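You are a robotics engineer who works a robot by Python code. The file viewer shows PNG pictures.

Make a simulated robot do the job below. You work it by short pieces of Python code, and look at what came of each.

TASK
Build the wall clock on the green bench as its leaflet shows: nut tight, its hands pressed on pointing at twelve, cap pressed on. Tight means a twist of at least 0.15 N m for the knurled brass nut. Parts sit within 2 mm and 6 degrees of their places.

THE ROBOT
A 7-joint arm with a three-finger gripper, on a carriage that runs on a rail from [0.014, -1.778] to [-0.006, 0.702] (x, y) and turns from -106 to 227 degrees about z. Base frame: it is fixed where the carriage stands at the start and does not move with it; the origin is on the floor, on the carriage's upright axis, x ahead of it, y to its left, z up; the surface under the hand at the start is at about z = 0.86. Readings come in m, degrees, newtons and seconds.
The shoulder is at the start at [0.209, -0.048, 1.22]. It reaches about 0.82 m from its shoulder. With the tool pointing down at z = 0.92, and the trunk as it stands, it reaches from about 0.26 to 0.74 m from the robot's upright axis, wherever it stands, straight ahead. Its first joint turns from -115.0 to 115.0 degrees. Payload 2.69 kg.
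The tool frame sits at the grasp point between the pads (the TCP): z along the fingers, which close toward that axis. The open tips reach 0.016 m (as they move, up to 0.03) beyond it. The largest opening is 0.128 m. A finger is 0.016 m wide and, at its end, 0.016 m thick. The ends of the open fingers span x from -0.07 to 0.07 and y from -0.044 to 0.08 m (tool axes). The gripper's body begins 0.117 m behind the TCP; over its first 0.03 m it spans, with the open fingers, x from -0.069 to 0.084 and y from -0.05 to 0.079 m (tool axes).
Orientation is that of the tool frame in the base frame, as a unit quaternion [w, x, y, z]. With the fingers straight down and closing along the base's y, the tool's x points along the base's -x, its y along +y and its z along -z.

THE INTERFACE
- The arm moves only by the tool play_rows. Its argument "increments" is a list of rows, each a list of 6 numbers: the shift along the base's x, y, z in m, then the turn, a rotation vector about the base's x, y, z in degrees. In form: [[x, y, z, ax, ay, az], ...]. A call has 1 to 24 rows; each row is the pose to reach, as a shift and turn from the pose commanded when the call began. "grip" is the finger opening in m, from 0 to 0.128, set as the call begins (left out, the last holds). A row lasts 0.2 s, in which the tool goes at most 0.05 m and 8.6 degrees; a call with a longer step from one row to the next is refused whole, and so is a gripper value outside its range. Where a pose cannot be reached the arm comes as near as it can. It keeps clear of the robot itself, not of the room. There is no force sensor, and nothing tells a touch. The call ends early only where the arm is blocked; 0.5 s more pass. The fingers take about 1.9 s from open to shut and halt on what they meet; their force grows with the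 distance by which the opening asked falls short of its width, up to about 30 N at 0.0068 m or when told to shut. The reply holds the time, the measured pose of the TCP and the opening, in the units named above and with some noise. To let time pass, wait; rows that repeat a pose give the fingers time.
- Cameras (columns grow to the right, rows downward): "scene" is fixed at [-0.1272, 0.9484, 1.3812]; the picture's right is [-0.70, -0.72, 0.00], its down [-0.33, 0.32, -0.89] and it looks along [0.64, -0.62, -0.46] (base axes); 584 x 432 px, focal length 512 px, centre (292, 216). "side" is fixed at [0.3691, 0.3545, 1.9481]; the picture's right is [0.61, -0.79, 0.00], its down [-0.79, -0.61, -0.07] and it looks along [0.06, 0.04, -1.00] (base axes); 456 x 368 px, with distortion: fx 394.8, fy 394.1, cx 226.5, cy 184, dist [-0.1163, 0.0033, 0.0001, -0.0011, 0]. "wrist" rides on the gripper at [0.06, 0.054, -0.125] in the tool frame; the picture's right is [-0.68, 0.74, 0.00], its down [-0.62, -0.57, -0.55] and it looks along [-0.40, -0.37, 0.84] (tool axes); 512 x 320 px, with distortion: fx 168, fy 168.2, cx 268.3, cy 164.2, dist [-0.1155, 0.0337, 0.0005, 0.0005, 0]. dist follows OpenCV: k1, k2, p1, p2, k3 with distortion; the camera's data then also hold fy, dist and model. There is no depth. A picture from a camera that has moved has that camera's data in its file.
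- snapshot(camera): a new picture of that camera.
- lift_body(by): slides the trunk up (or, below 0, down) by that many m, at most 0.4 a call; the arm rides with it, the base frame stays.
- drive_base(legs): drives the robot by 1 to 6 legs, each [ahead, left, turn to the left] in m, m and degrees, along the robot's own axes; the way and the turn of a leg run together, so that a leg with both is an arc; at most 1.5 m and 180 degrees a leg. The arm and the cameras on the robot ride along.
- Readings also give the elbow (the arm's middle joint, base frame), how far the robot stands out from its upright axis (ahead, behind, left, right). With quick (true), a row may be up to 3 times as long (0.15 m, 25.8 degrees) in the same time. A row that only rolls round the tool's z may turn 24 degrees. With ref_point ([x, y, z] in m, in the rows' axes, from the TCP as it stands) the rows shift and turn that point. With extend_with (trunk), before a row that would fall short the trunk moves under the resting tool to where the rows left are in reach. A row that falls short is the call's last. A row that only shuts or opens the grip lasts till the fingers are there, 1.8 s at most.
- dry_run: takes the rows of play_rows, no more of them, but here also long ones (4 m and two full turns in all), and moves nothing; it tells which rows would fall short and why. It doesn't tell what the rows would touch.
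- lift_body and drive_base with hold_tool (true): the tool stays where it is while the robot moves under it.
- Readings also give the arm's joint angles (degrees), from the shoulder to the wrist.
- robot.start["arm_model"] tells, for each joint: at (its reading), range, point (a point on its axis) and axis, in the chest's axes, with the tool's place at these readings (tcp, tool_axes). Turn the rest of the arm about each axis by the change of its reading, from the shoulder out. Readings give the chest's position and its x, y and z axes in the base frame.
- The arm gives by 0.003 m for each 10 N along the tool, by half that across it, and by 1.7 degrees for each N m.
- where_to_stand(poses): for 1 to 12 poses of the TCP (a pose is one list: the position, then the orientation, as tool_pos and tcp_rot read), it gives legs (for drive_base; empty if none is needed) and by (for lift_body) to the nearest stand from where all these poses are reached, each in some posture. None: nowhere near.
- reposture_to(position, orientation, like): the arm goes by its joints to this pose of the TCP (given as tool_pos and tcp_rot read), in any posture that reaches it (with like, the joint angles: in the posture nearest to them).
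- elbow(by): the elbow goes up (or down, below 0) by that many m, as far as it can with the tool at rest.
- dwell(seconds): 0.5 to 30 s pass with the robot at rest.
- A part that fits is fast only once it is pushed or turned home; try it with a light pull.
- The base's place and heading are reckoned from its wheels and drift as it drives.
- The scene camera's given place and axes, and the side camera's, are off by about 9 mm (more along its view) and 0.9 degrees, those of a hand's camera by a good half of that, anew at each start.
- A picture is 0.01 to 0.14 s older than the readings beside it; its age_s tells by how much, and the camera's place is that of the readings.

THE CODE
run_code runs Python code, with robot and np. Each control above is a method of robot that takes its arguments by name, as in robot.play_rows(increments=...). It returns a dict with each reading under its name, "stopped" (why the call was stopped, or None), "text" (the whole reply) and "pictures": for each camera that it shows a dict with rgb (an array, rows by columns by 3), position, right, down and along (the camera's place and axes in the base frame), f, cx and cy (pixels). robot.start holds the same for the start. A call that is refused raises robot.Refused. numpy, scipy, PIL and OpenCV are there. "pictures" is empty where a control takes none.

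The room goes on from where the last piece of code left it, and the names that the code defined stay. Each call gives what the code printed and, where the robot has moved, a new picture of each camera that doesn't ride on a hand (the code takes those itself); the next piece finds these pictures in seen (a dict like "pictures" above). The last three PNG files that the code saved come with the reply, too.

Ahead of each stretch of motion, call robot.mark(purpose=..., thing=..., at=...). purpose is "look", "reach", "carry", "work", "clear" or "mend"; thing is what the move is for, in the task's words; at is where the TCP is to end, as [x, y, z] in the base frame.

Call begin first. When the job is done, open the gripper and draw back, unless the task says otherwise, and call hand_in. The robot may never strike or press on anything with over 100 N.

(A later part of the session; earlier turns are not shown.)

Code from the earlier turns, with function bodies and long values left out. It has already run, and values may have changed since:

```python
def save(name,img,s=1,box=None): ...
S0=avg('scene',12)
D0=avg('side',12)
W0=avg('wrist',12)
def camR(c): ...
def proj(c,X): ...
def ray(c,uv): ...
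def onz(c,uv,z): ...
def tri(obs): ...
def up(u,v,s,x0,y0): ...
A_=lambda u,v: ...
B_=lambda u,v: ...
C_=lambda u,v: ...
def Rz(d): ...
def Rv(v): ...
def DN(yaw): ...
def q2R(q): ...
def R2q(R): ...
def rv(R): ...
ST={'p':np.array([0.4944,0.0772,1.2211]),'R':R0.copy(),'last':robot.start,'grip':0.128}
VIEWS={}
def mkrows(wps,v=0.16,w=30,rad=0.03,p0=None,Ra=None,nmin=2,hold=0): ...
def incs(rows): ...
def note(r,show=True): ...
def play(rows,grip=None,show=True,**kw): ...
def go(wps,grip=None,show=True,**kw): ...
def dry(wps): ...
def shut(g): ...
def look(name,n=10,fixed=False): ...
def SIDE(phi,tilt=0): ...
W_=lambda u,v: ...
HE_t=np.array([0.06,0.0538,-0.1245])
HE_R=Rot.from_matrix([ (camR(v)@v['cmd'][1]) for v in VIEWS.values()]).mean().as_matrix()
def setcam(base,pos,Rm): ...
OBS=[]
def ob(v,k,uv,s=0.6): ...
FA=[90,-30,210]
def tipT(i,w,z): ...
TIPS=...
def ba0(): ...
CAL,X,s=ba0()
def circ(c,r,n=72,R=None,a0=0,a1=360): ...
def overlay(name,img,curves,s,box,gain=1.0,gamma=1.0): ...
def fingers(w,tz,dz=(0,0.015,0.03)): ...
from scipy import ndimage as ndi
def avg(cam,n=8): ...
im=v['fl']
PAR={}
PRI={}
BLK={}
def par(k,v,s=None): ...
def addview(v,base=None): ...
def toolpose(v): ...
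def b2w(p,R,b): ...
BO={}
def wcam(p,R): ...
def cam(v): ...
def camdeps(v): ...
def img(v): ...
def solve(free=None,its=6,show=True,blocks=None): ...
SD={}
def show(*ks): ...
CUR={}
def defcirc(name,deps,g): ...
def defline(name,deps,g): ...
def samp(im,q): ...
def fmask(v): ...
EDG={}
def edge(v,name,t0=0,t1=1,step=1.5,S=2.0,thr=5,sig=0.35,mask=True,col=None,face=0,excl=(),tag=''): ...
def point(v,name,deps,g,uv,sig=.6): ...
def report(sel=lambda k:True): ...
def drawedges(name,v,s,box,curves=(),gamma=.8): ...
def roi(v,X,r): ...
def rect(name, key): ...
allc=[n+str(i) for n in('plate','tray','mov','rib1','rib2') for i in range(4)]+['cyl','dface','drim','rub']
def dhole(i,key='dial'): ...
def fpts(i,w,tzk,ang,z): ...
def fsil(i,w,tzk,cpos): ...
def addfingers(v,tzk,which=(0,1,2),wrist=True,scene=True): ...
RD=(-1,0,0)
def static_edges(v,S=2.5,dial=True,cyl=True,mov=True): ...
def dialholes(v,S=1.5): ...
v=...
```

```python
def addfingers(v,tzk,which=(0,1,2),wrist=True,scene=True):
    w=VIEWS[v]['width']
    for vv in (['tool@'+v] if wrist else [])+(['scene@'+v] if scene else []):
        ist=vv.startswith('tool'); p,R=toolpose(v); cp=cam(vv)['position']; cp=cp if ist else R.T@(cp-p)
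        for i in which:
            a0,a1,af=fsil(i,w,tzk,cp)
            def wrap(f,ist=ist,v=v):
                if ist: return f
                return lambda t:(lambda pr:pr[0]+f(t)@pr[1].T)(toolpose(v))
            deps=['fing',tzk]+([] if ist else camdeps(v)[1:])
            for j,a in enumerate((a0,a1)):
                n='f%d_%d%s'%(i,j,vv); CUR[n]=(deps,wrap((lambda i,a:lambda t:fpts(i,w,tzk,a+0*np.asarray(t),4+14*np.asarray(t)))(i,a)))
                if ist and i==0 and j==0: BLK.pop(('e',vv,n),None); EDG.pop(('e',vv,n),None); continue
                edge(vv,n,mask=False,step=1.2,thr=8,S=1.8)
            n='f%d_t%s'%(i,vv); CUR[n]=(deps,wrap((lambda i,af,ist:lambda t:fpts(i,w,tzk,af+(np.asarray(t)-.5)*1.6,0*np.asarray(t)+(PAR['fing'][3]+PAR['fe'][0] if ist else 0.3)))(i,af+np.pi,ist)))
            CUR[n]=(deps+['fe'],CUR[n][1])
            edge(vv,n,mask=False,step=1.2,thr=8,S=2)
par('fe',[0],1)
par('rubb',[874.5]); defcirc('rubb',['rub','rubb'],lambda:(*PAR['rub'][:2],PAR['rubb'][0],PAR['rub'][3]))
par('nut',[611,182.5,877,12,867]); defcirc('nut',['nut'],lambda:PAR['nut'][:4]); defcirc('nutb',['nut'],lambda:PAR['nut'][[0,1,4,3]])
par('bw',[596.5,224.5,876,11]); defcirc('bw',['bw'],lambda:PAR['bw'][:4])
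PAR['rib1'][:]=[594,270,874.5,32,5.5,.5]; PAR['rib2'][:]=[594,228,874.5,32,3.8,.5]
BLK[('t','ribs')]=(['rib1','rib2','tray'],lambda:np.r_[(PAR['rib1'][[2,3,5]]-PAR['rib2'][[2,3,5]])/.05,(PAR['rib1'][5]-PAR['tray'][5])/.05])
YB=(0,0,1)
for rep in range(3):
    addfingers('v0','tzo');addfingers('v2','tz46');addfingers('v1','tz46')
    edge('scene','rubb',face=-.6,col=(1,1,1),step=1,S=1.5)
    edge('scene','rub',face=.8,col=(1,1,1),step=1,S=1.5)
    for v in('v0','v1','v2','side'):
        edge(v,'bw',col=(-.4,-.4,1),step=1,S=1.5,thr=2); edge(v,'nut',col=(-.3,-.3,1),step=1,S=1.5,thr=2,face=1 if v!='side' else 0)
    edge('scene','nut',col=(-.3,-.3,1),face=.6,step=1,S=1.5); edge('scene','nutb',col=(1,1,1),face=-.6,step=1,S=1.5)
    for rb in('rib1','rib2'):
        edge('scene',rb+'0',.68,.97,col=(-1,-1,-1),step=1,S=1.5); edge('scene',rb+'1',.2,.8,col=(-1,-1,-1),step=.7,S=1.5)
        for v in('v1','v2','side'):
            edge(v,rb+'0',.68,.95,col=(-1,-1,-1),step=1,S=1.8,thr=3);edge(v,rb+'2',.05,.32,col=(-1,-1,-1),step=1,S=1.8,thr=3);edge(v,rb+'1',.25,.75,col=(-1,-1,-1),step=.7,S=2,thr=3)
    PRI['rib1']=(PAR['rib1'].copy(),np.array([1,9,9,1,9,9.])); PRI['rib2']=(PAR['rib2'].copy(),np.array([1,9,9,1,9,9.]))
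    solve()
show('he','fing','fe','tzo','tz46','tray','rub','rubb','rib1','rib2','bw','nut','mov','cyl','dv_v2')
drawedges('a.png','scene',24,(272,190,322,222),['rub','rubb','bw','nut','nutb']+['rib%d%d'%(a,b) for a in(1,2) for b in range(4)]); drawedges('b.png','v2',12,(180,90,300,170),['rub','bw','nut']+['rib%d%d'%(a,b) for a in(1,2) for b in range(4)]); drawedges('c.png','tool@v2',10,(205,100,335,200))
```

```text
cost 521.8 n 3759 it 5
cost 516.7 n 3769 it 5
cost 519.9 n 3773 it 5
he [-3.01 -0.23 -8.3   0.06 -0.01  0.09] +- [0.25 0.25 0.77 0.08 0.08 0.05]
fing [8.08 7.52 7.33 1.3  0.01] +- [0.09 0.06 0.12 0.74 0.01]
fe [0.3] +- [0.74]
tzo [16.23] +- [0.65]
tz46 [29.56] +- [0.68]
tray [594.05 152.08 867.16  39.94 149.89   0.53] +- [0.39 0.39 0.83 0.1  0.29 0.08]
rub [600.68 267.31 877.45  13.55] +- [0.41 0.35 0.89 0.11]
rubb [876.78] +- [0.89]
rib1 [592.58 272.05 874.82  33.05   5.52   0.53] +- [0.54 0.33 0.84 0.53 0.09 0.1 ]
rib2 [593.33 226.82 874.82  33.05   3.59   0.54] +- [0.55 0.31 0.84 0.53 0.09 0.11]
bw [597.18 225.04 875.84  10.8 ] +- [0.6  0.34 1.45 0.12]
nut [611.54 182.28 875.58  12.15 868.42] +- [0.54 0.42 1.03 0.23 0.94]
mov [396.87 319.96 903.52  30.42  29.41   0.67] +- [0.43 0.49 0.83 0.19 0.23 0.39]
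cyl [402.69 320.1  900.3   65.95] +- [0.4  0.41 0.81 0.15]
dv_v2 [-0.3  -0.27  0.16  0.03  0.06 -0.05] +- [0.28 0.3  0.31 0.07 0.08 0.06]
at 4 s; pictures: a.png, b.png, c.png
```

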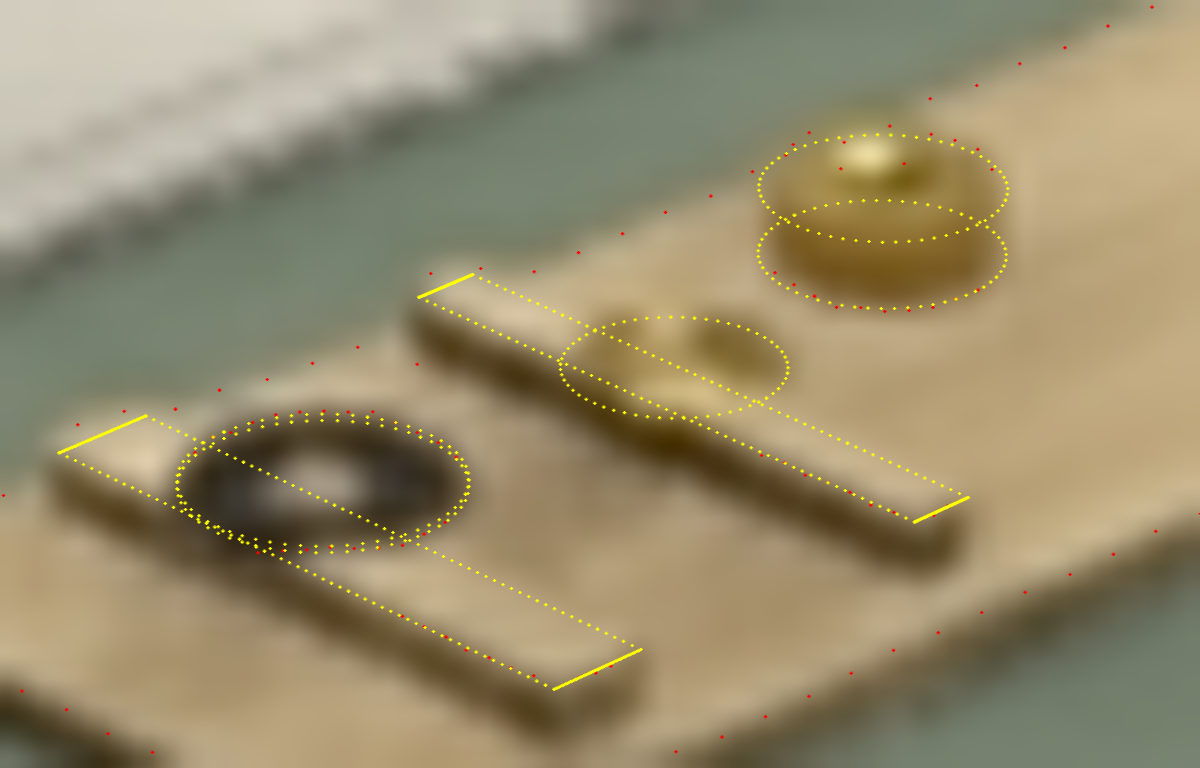

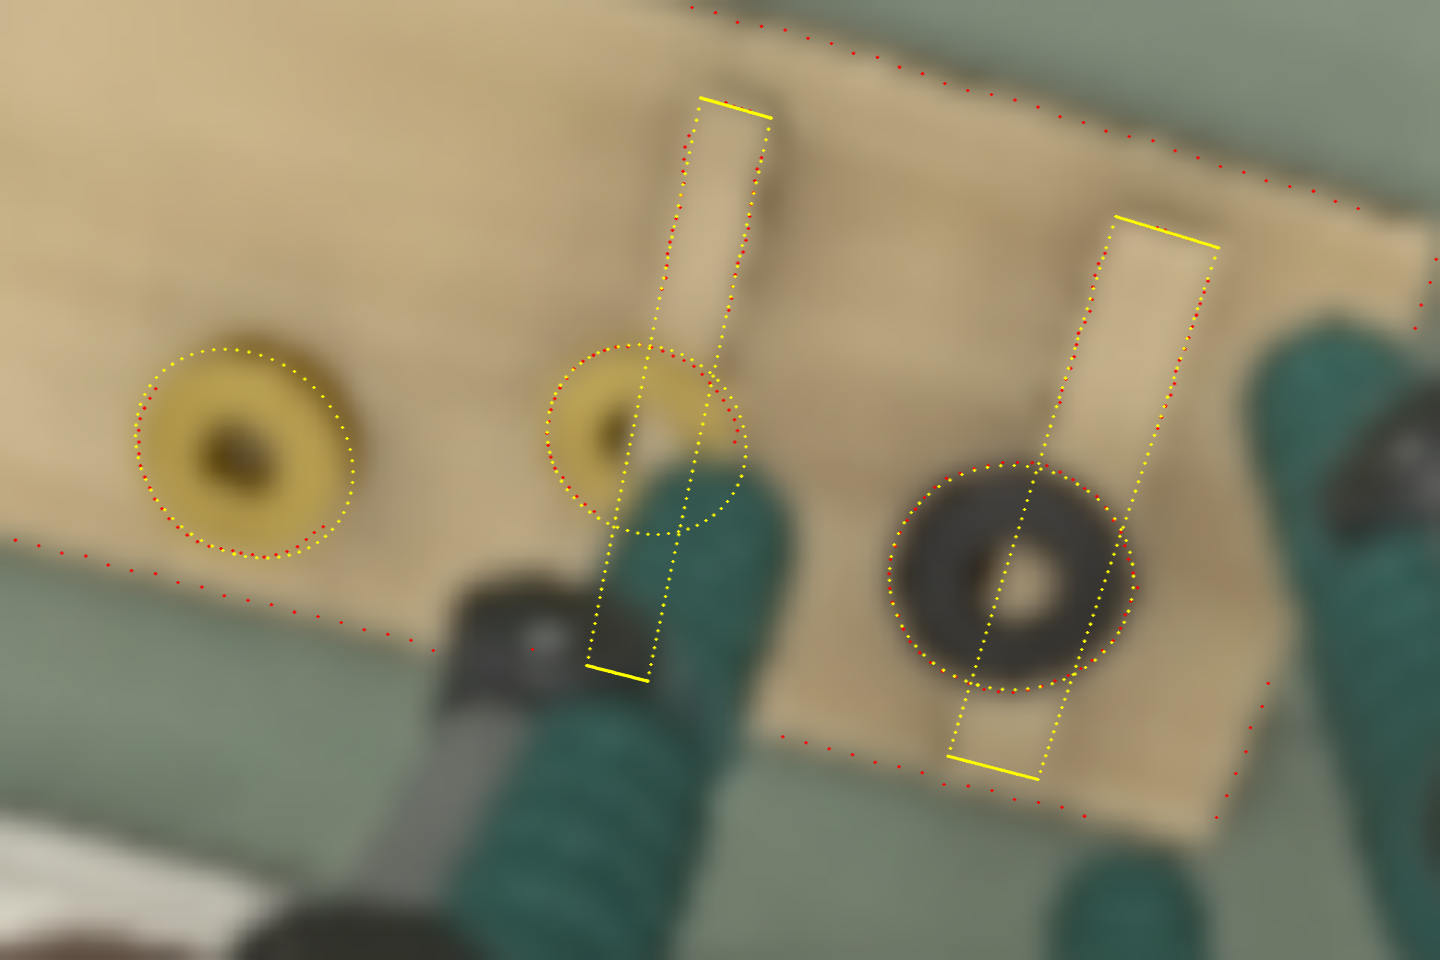

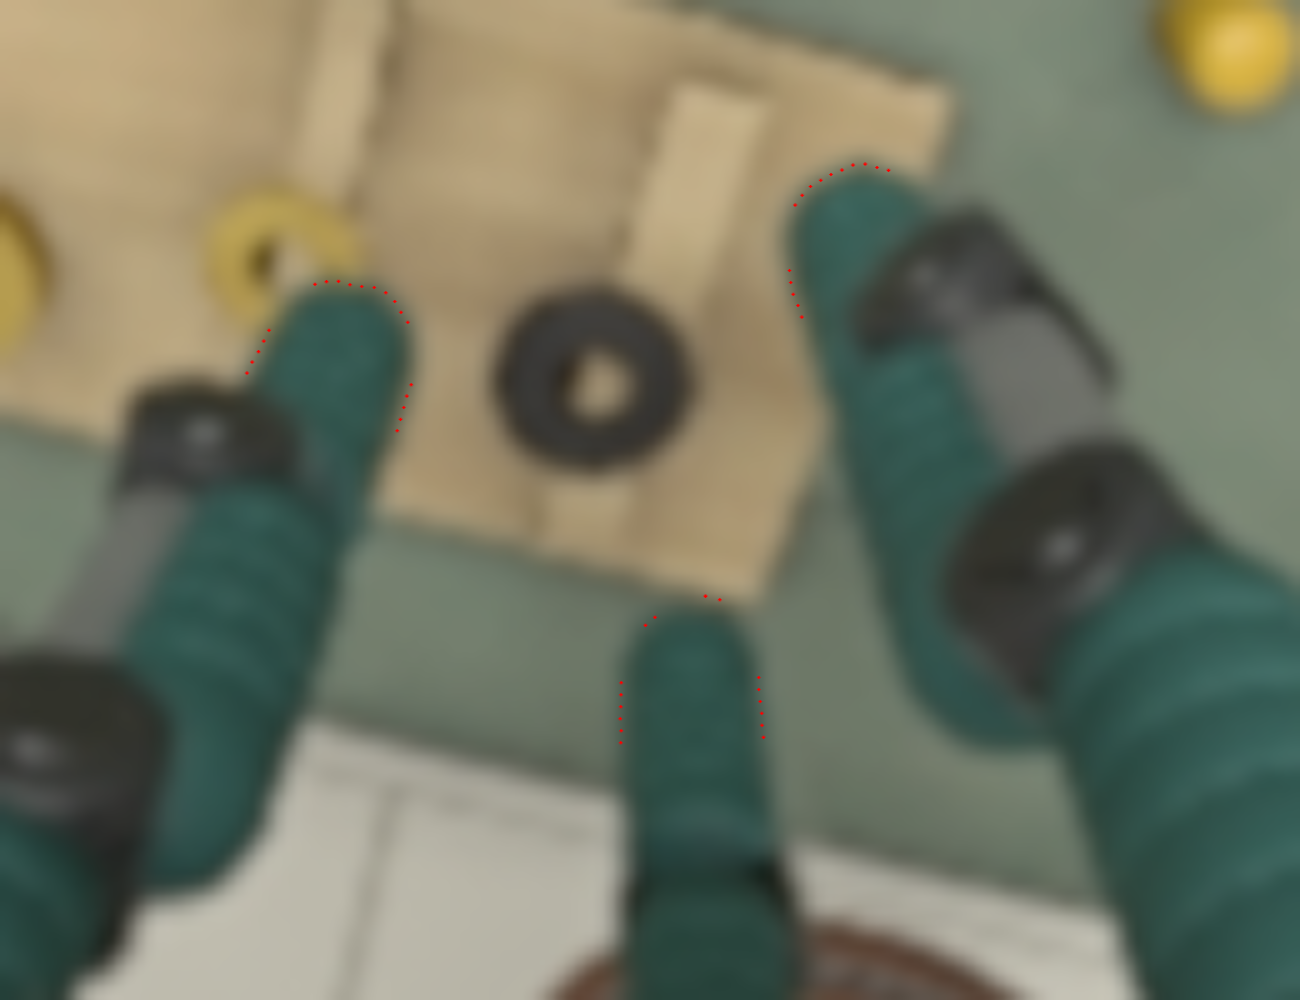

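```python
robot.mark(purpose='reach',thing='rubber washer',at=[0.6007,0.267,0.9025])
go([([0.6007,0.267,0.922],DN(0.5)),([0.6007,0.267,0.9025],None)],grip=0.036,v=0.06,w=40,rad=0.008)
v=look('v3',16,fixed=True); addview('v3'); par('tz36',[29.7],1)
def usual(v,tzk,S=3,**kw):
    for rep in range(2):
        static_edges(v,S if rep==0 else 2,**kw)
        if tzk: addfingers(v,tzk)
        solve(free=['dv_'+v,tzk],show=False,blocks=lambda k:v in k[1])
usual('v3','tz36'); edge('v3','rub',col=(1,1,1),step=1.2,S=1.5); edge('v3','bw',col=(-.4,-.4,1),step=1,S=1.5,thr=2)
solve(); show('he','dv_v3','tz36','rub','bw','rib1','tray','cyl')
drawedges('a.png','v3',3,(0,0,512,320),['rub']); drawedges('b.png','v3',10,(205,90,335,190),['rub','rib10','rib12']); drawedges('c.png','scene@v3',16,(258,180,318,230))
```

```text
t 7.1 cmd [0.6007 0.267  0.9025] meas-cmd mm [-0.5  0.7 -0.8] deg [-0.12  0.23 -0.16] w 0.036 q [-2.4, -31.7, 66.0, 69.8, -13.6, 51.7, 20.1] chest 1.2409  
cost 577.4 n 4089 it 5
he [-3.14 -0.31 -8.47  0.05  0.01  0.11] +- [0.24 0.21 0.66 0.07 0.07 0.05]
dv_v3 [-0.07 -0.17 -0.05  0.01  0.02 -0.01] +- [0.25 0.27 0.3  0.07 0.1  0.07]
tz36 [29.56] +- [0.57]
rub [600.77 267.5  877.41  13.75] +- [0.32 0.27 0.73 0.08]
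bw [597.5  225.08 875.26  10.82] +- [0.35 0.29 0.89 0.09]
rib1 [592.63 272.11 875.01  33.     5.52   0.51] +- [0.53 0.27 0.7  0.52 0.09 0.09]
tray [594.16 152.1  867.29  39.93 149.89   0.5 ] +- [0.31 0.33 0.68 0.09 0.25 0.08]
cyl [402.83 320.2  900.46  65.93] +- [0.35 0.35 0.67 0.14]
at 7 s; pictures: scene, side, a.png, b.png, c.png
```

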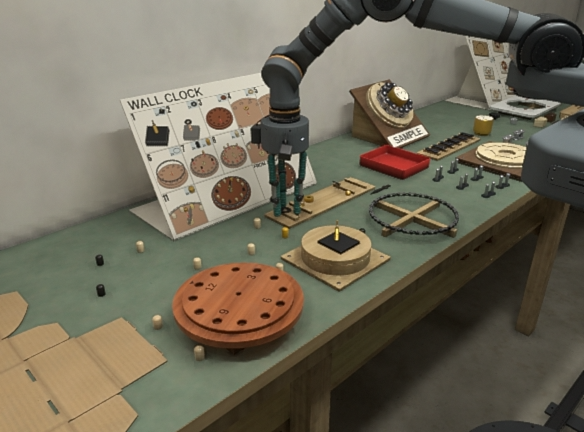

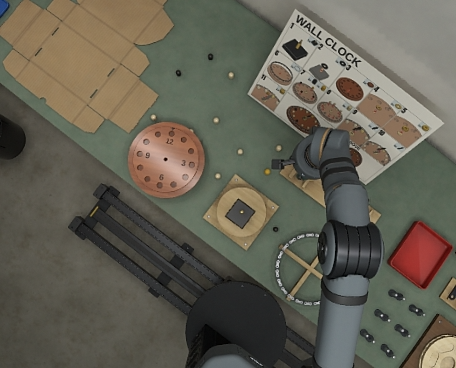

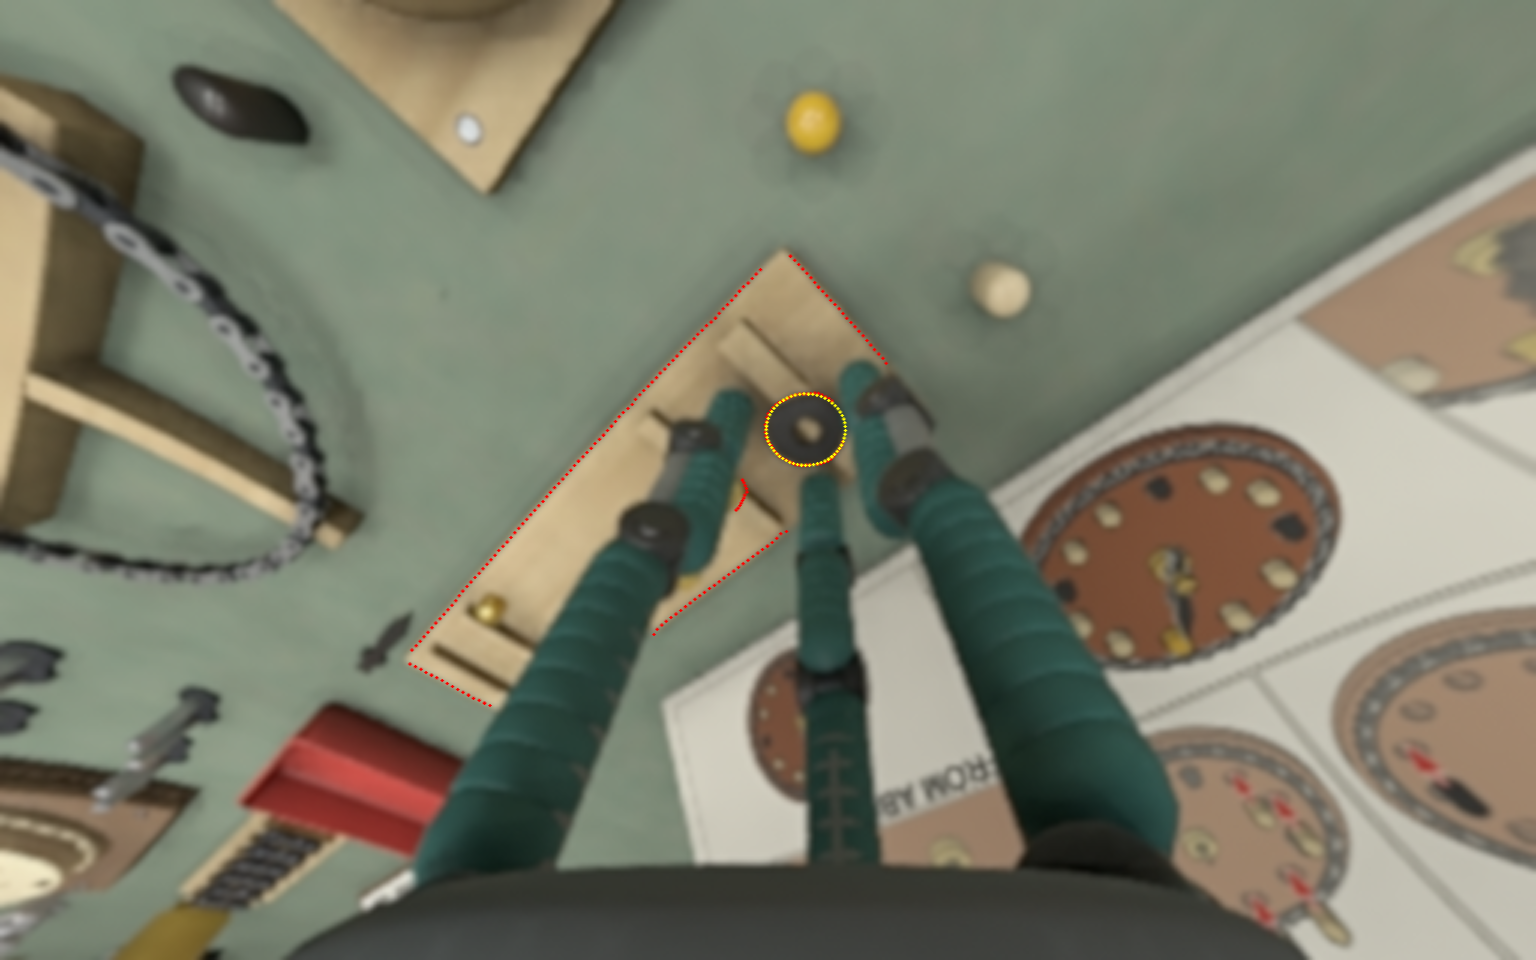

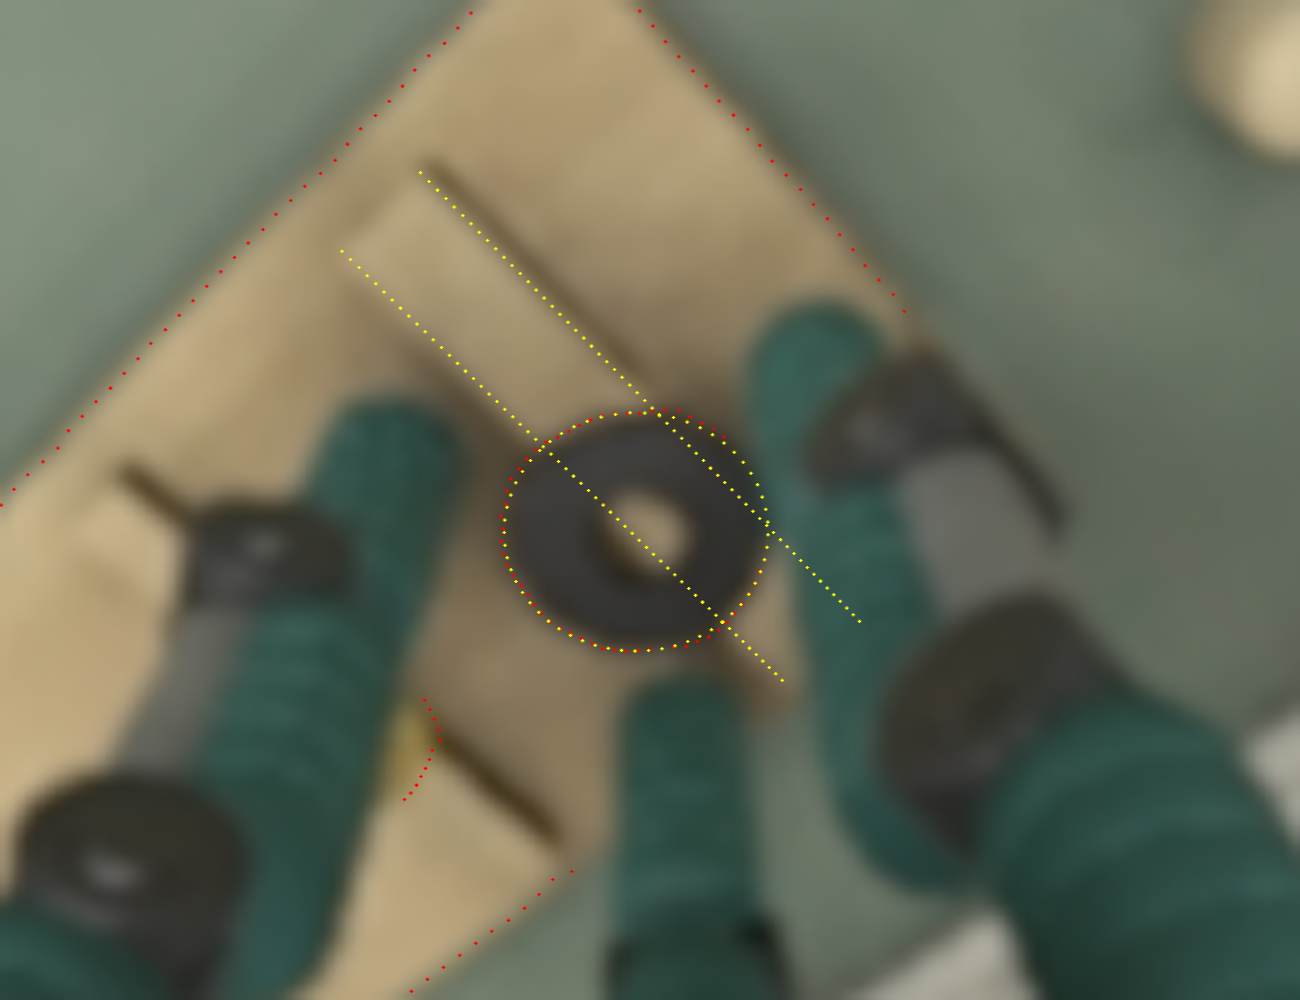

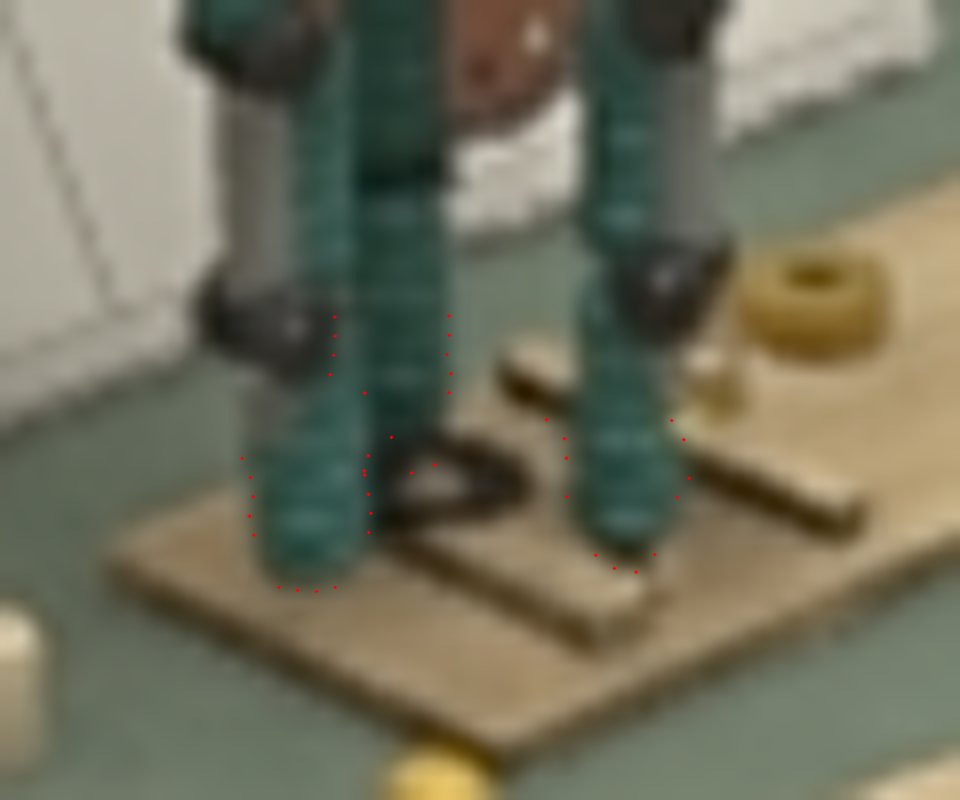

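```python
shut(0.023)
v=look('v3g',8); save('a.png',v['rgb'],8,(205,90,335,190))
assert 0.0235<ST['last']['width']<0.029
robot.mark(purpose='carry',thing='rubber washer',at=[0.4028,0.3202,0.938])
go([([0.6007,0.267,0.935],None),([0.47,0.302,0.99],DN(-30))],v=0.15,rad=0.025)
v=look('v4',16,fixed=True); addview('v4'); save('b.png',v['rgb'],3); save('c.png',v['scene']['rgb'],8,(280,160,400,270))
```

```text
t 8.1 cmd [0.6007 0.267  0.9025] meas-cmd mm [-0.5  0.7 -1. ] deg [-0.12  0.23 -0.16] w 0.0276 q [-2.4, -31.8, 66.0, 69.8, -13.6, 51.6, 20.1] chest 1.2409  
t 10.2 cmd [0.47  0.302 0.99 ] meas-cmd mm [-1.6  1.  -0.5] deg [ 0.25  0.05 -0.13] w 0.0271 q [2.4, -53.2, 43.3, 97.0, -11.8, 46.2, 68.7] chest 1.2416
at 10 s; pictures: scene, side, a.png, b.png, c.png
```

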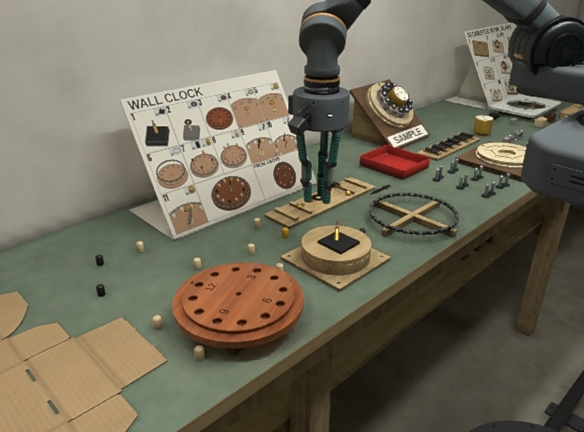

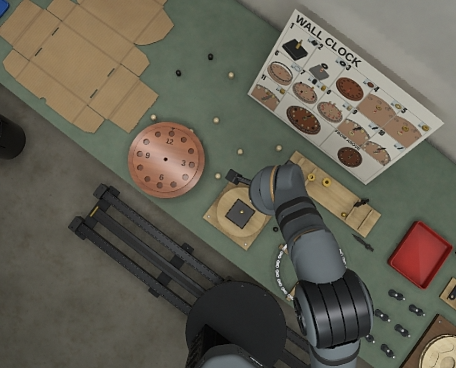

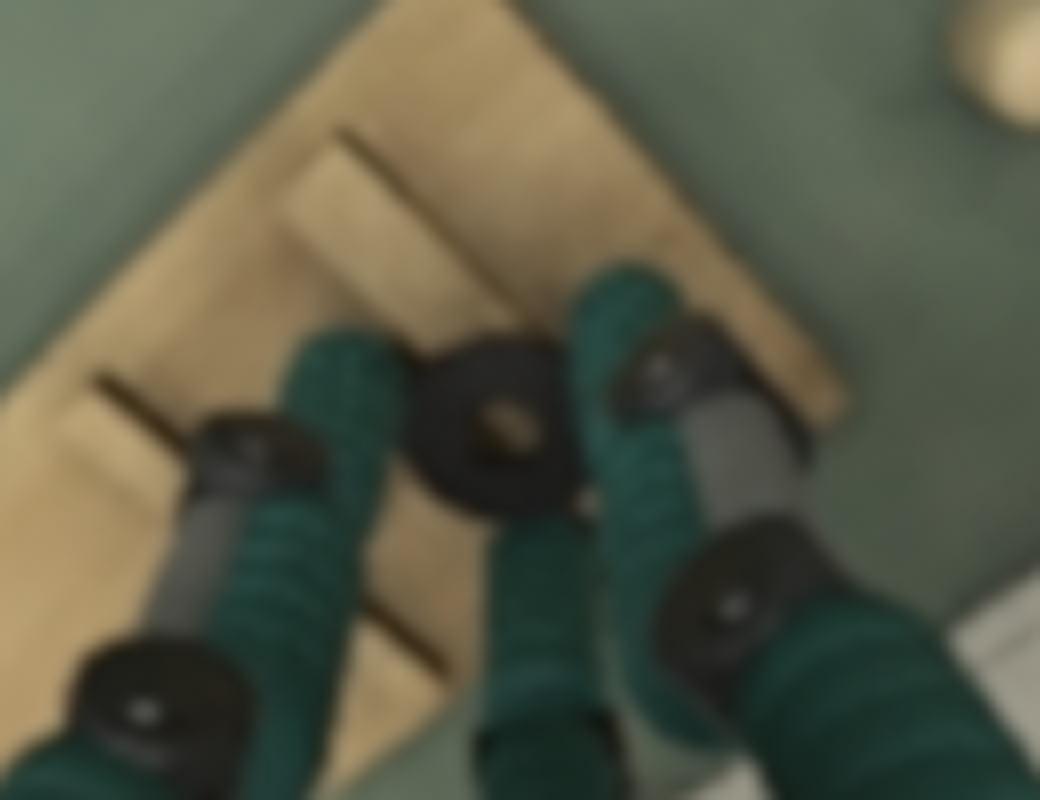

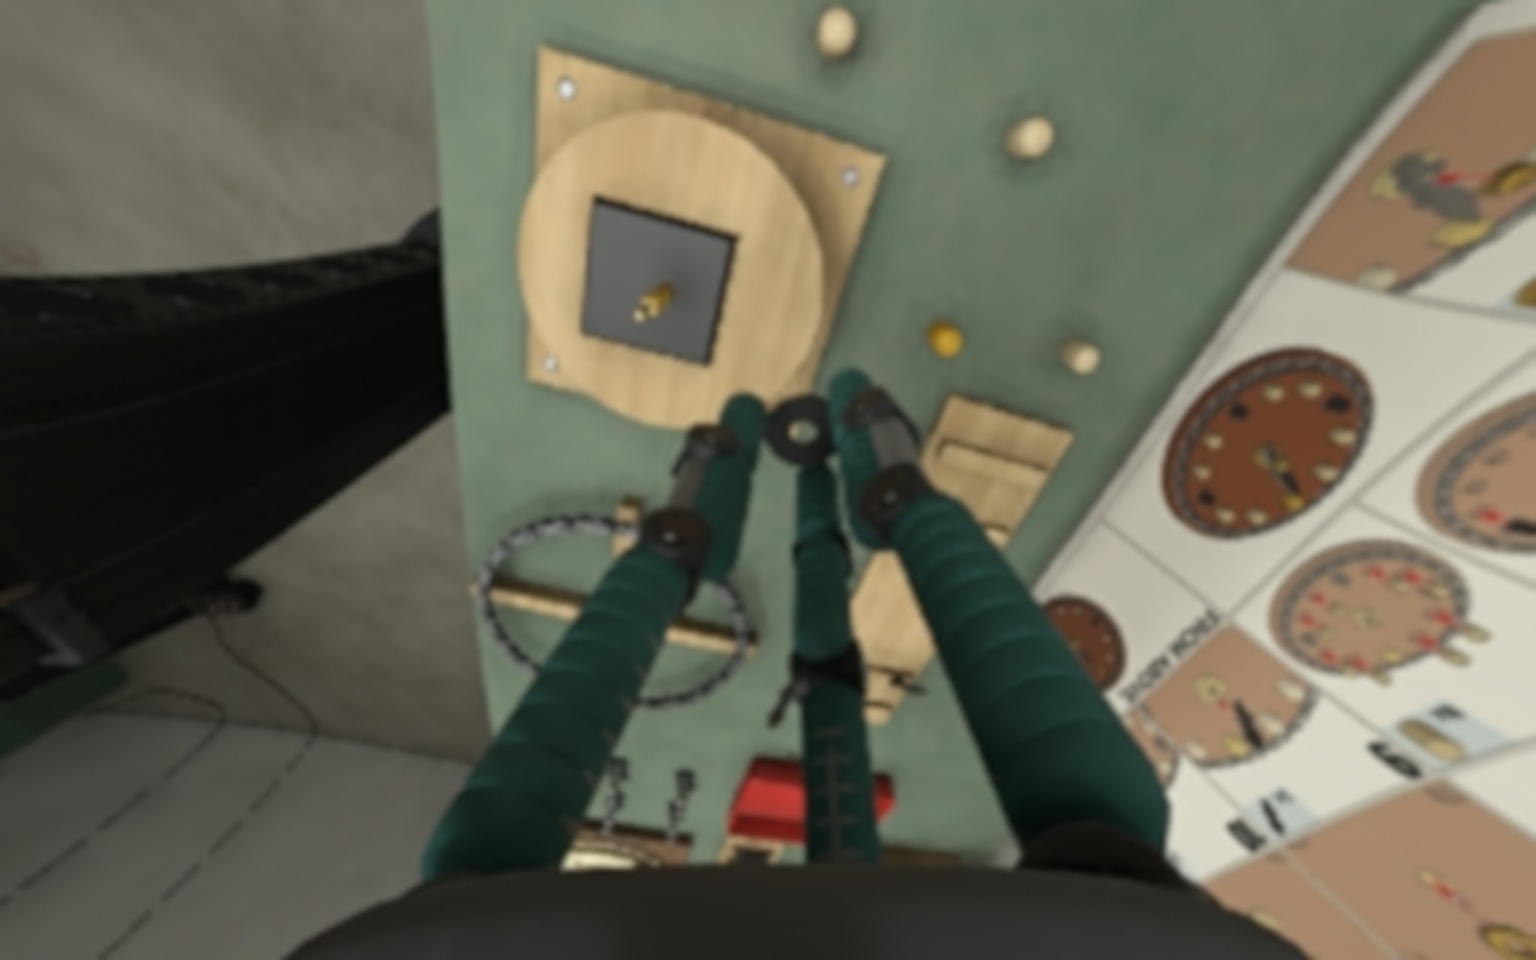

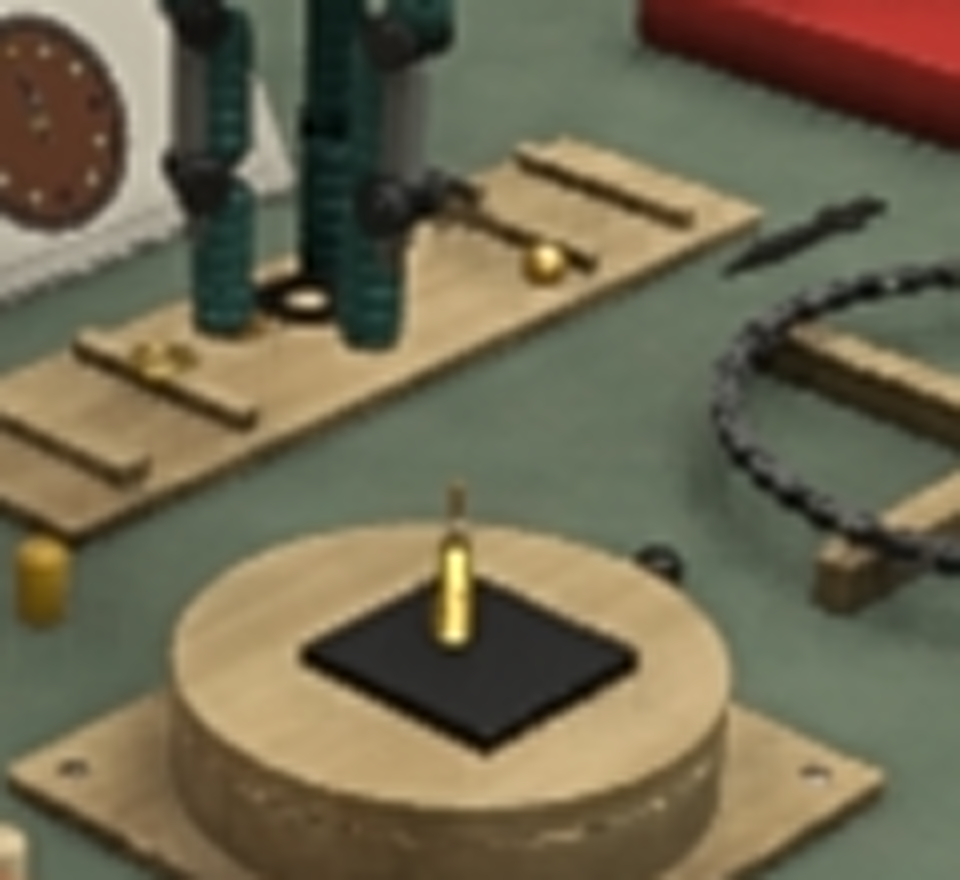

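```python
def plate_edges(v,S=2):
    for i in range(4):
        edge(v,'plate%d'%i,.03,.3,col=RD,S=S,tag='a'); edge(v,'plate%d'%i,.7,.97,col=RD,S=S,tag='b')
par('tz27',[29.5],1)
usual('v4','tz27',dial=False); plate_edges('v4')
for k in [k for k in BLK if k[0]=='e' and k[1]=='v4' and k[2] in('mov0','tray2','tray3','tray1')]: BLK.pop(k);EDG.pop(k)
def vsil(v,name,deps,g,z0,z1,col=None,**kw):
    # g()->(x,y,r) mm; both silhouette lines of an upright cylinder; normals point outward
    c=cam(v); x,y,r=g(); d=np.array([x,y])-c['position'][:2]*1e3; L=np.linalg.norm(d); a=np.arctan2(d[1],d[0]); b=np.arccos(-min(r/L,1))
    n=0
    for j,sg in enumerate((1,-1)):
        u=np.array([np.cos(a+sg*b),np.sin(a+sg*b)]); za,zb=(z1,z0) if sg>0 else (z0,z1)
        defline(name+'%s%d'%(v,j),deps,(lambda u,za,zb:lambda:((*(np.array(g()[:2])+g()[2]*u),za),(*(np.array(g()[:2])+g()[2]*u),zb)))(u,za,zb))
        n+=edge(v,name+'%s%d'%(v,j),col=col,step=1,**kw)
    return n
par('sh',[402.8,320.2,4.0]); 
for rep in range(2):
    print(vsil('scene@v4','sh',['sh'],lambda:PAR['sh'],908,918,col=(-1,-1,0),S=1.5),vsil('v4','sh',['sh'],lambda:PAR['sh'],908,928,col=(-1,-.7,1),S=2))
    BLK[('p','side','shaft')]=(['side','sh'],lambda:(proj(cam('side'),np.r_[PAR['sh'][:2],940]*1e-3)[0]-C_(634,859))/.3)
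    solve()
show('he','dv_v4','sh','cyl','plate','mov','tz27')
def shaftcurves(v,zs):
    return [proj(cam(v),circ([*PAR['sh'][:2]*1e-3,z*1e-3],r*1e-3,24)) for z,r in zs]
zs=[(903.5,4),(930,4),(936,2.6),(946,1.6)]
overlay('a.png',img('scene@v4'),shaftcurves('scene',zs),30,(322,214,352,246)); overlay('b.png',img('v4'),shaftcurves('v4',zs),24,(200,82,240,114))
drawedges('c.png','v4',5,(150,0,400,200))
```

```text
10 11
cost 678.0 n 4610 it 5
10 12
cost 678.4 n 4611 it 5
he [-3.51 -0.39 -8.73  0.02  0.1   0.15] +- [0.22 0.19 0.57 0.06 0.07 0.05]
dv_v4 [-0.76  0.44  0.41  0.21  0.08 -0.12] +- [0.24 0.26 0.27 0.08 0.08 0.06]
sh [403.33 319.25   2.98] +- [0.34 0.38 0.13]
cyl [403.4  319.94 900.68  65.66] +- [0.29 0.29 0.59 0.11]
plate [403.15 319.98 868.35  74.83  74.76   0.63] +- [0.29 0.29 0.61 0.12 0.12 0.08]
mov [397.67 320.23 904.04  29.98  29.07   0.71] +- [0.3  0.35 0.61 0.1  0.2  0.27]
tz27 [29.16] +- [0.52]
at 10 s; pictures: a.png, b.png, c.png
```

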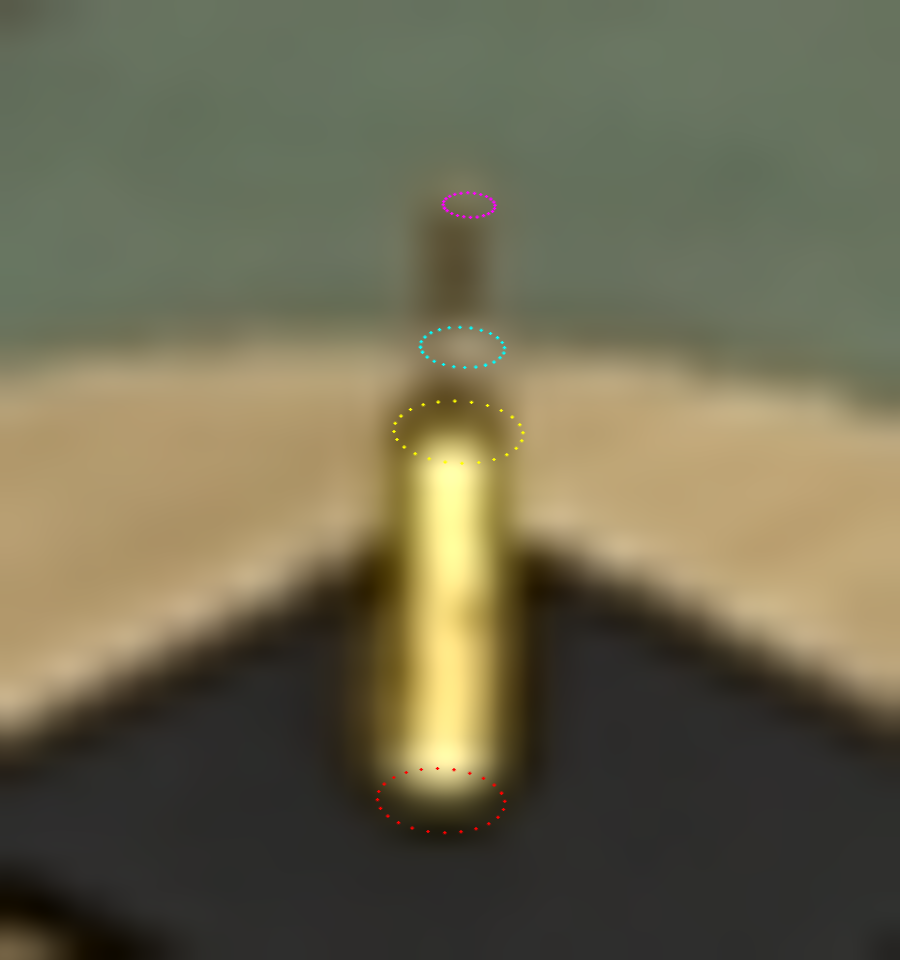

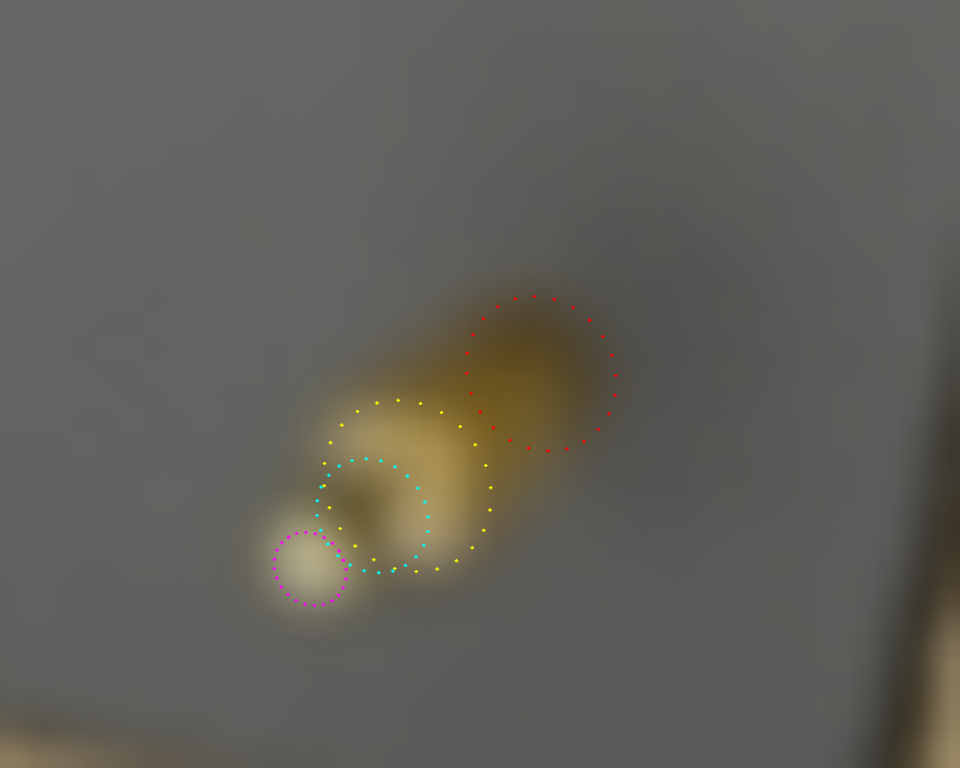

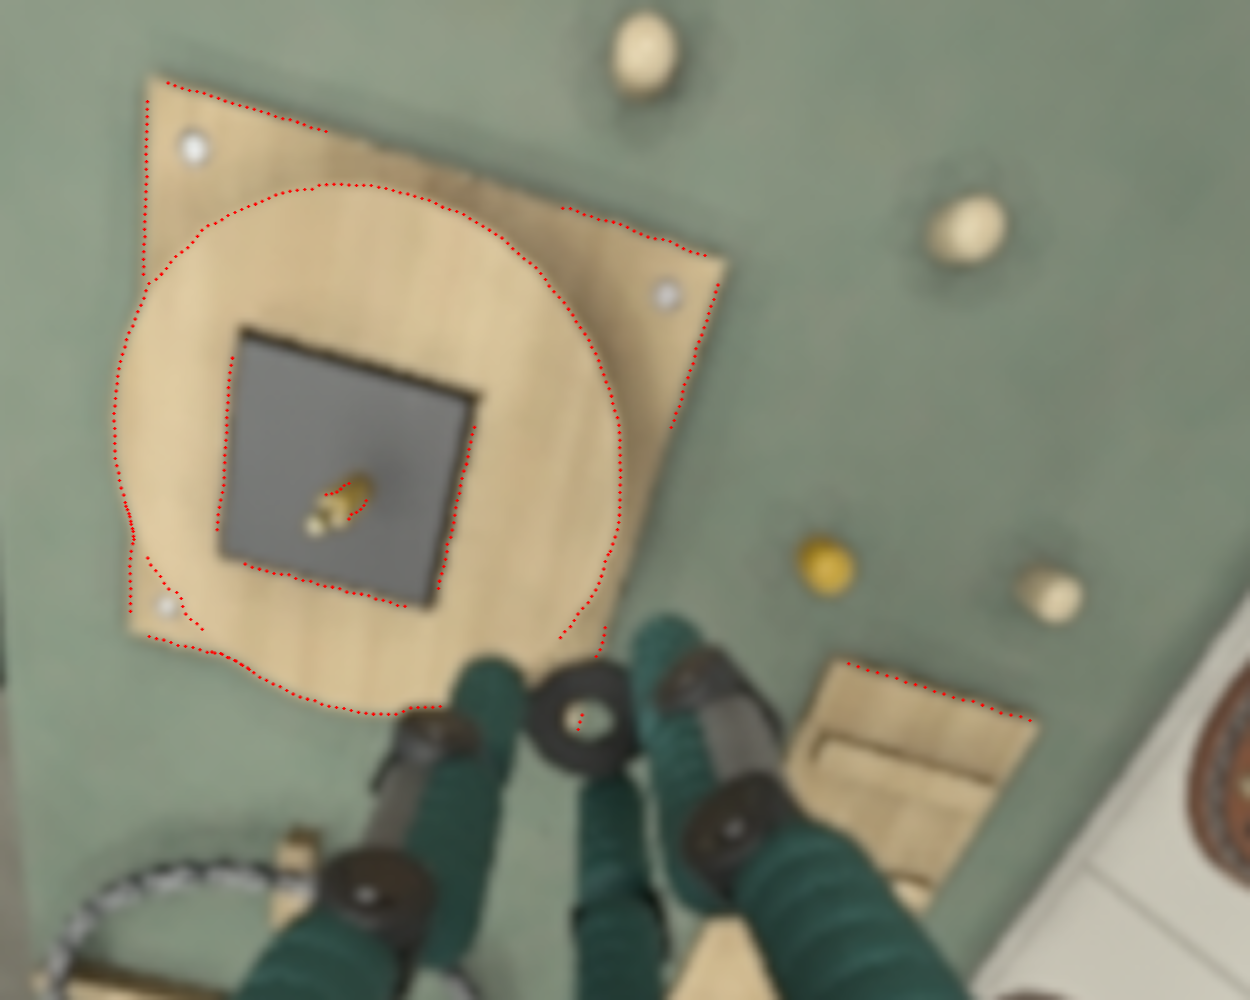

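```python
for k in [k for k in BLK if k[0]=='e' and k[2].startswith('sh')]: BLK.pop(k);EDG.pop(k)
PAR['sh']=np.array([403.5,320,946.5])
point('v4','shtip',['sh'],lambda:PAR['sh'],up(310,567,24,200,82),.25); point('scene','shtip',['sh'],lambda:PAR['sh'],up(455,198,30,322,214),.25); point('side','shaft',['sh'],lambda:[*PAR['sh'][:2],938],C_(634,859),.3)
solve(); show('sh','cyl')
go([([0.4035,0.320,0.982],DN(-50))],v=0.1)
v=look('v5',16,fixed=True); addview('v5')
usual('v5','tz27',dial=False); plate_edges('v5'); solve(); show('dv_v5','sh','cyl','he')
drawedges('a.png','v5',3,(0,0,512,320)); 
p,R=toolpose('v5'); 
overlay('b.png',img('v5'),[proj(cam('v5'),PAR['sh']*1e-3),proj(cam('v5'),circ(p+R@[0,0,.025],.0135,40))],16,(235,110,305,170),gamma=.7)
overlay('c.png',img('scene@v5'),[proj(cam('scene'),PAR['sh']*1e-3),proj(cam('scene'),circ(p+R@[0,0,.025],.0135,40))],16,(310,190,370,250),gamma=.7)
```

```text
cost 669.9 n 4593 it 5
sh [403.6  319.76 946.76] +- [0.37 0.42 0.78]
cyl [403.42 319.93 900.66  65.65] +- [0.29 0.29 0.59 0.11]
t 11.7 cmd [0.4035 0.32   0.982 ] meas-cmd mm [-0.5 -0.7  0.7] deg [ 0.1  -0.05  0.2 ] w 0.0271 q [0.7, -60.7, 40.6, 105.8, -10.0, 38.9, 99.9] chest 1.2416  
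cost 772.7 n 5090 it 5
dv_v5 [ 0.85 -0.01  0.14  0.07  0.13  0.24] +- [0.24 0.25 0.24 0.08 0.07 0.05]
sh [403.32 319.9  946.49] +- [0.34 0.4  0.76]
cyl [403.09 320.01 900.42  65.72] +- [0.24 0.24 0.57 0.1 ]
he [-3.58 -0.25 -8.72  0.05  0.15  0.13] +- [0.2  0.18 0.56 0.05 0.06 0.05]
at 12 s; pictures: scene, side, a.png, b.png, c.png
```

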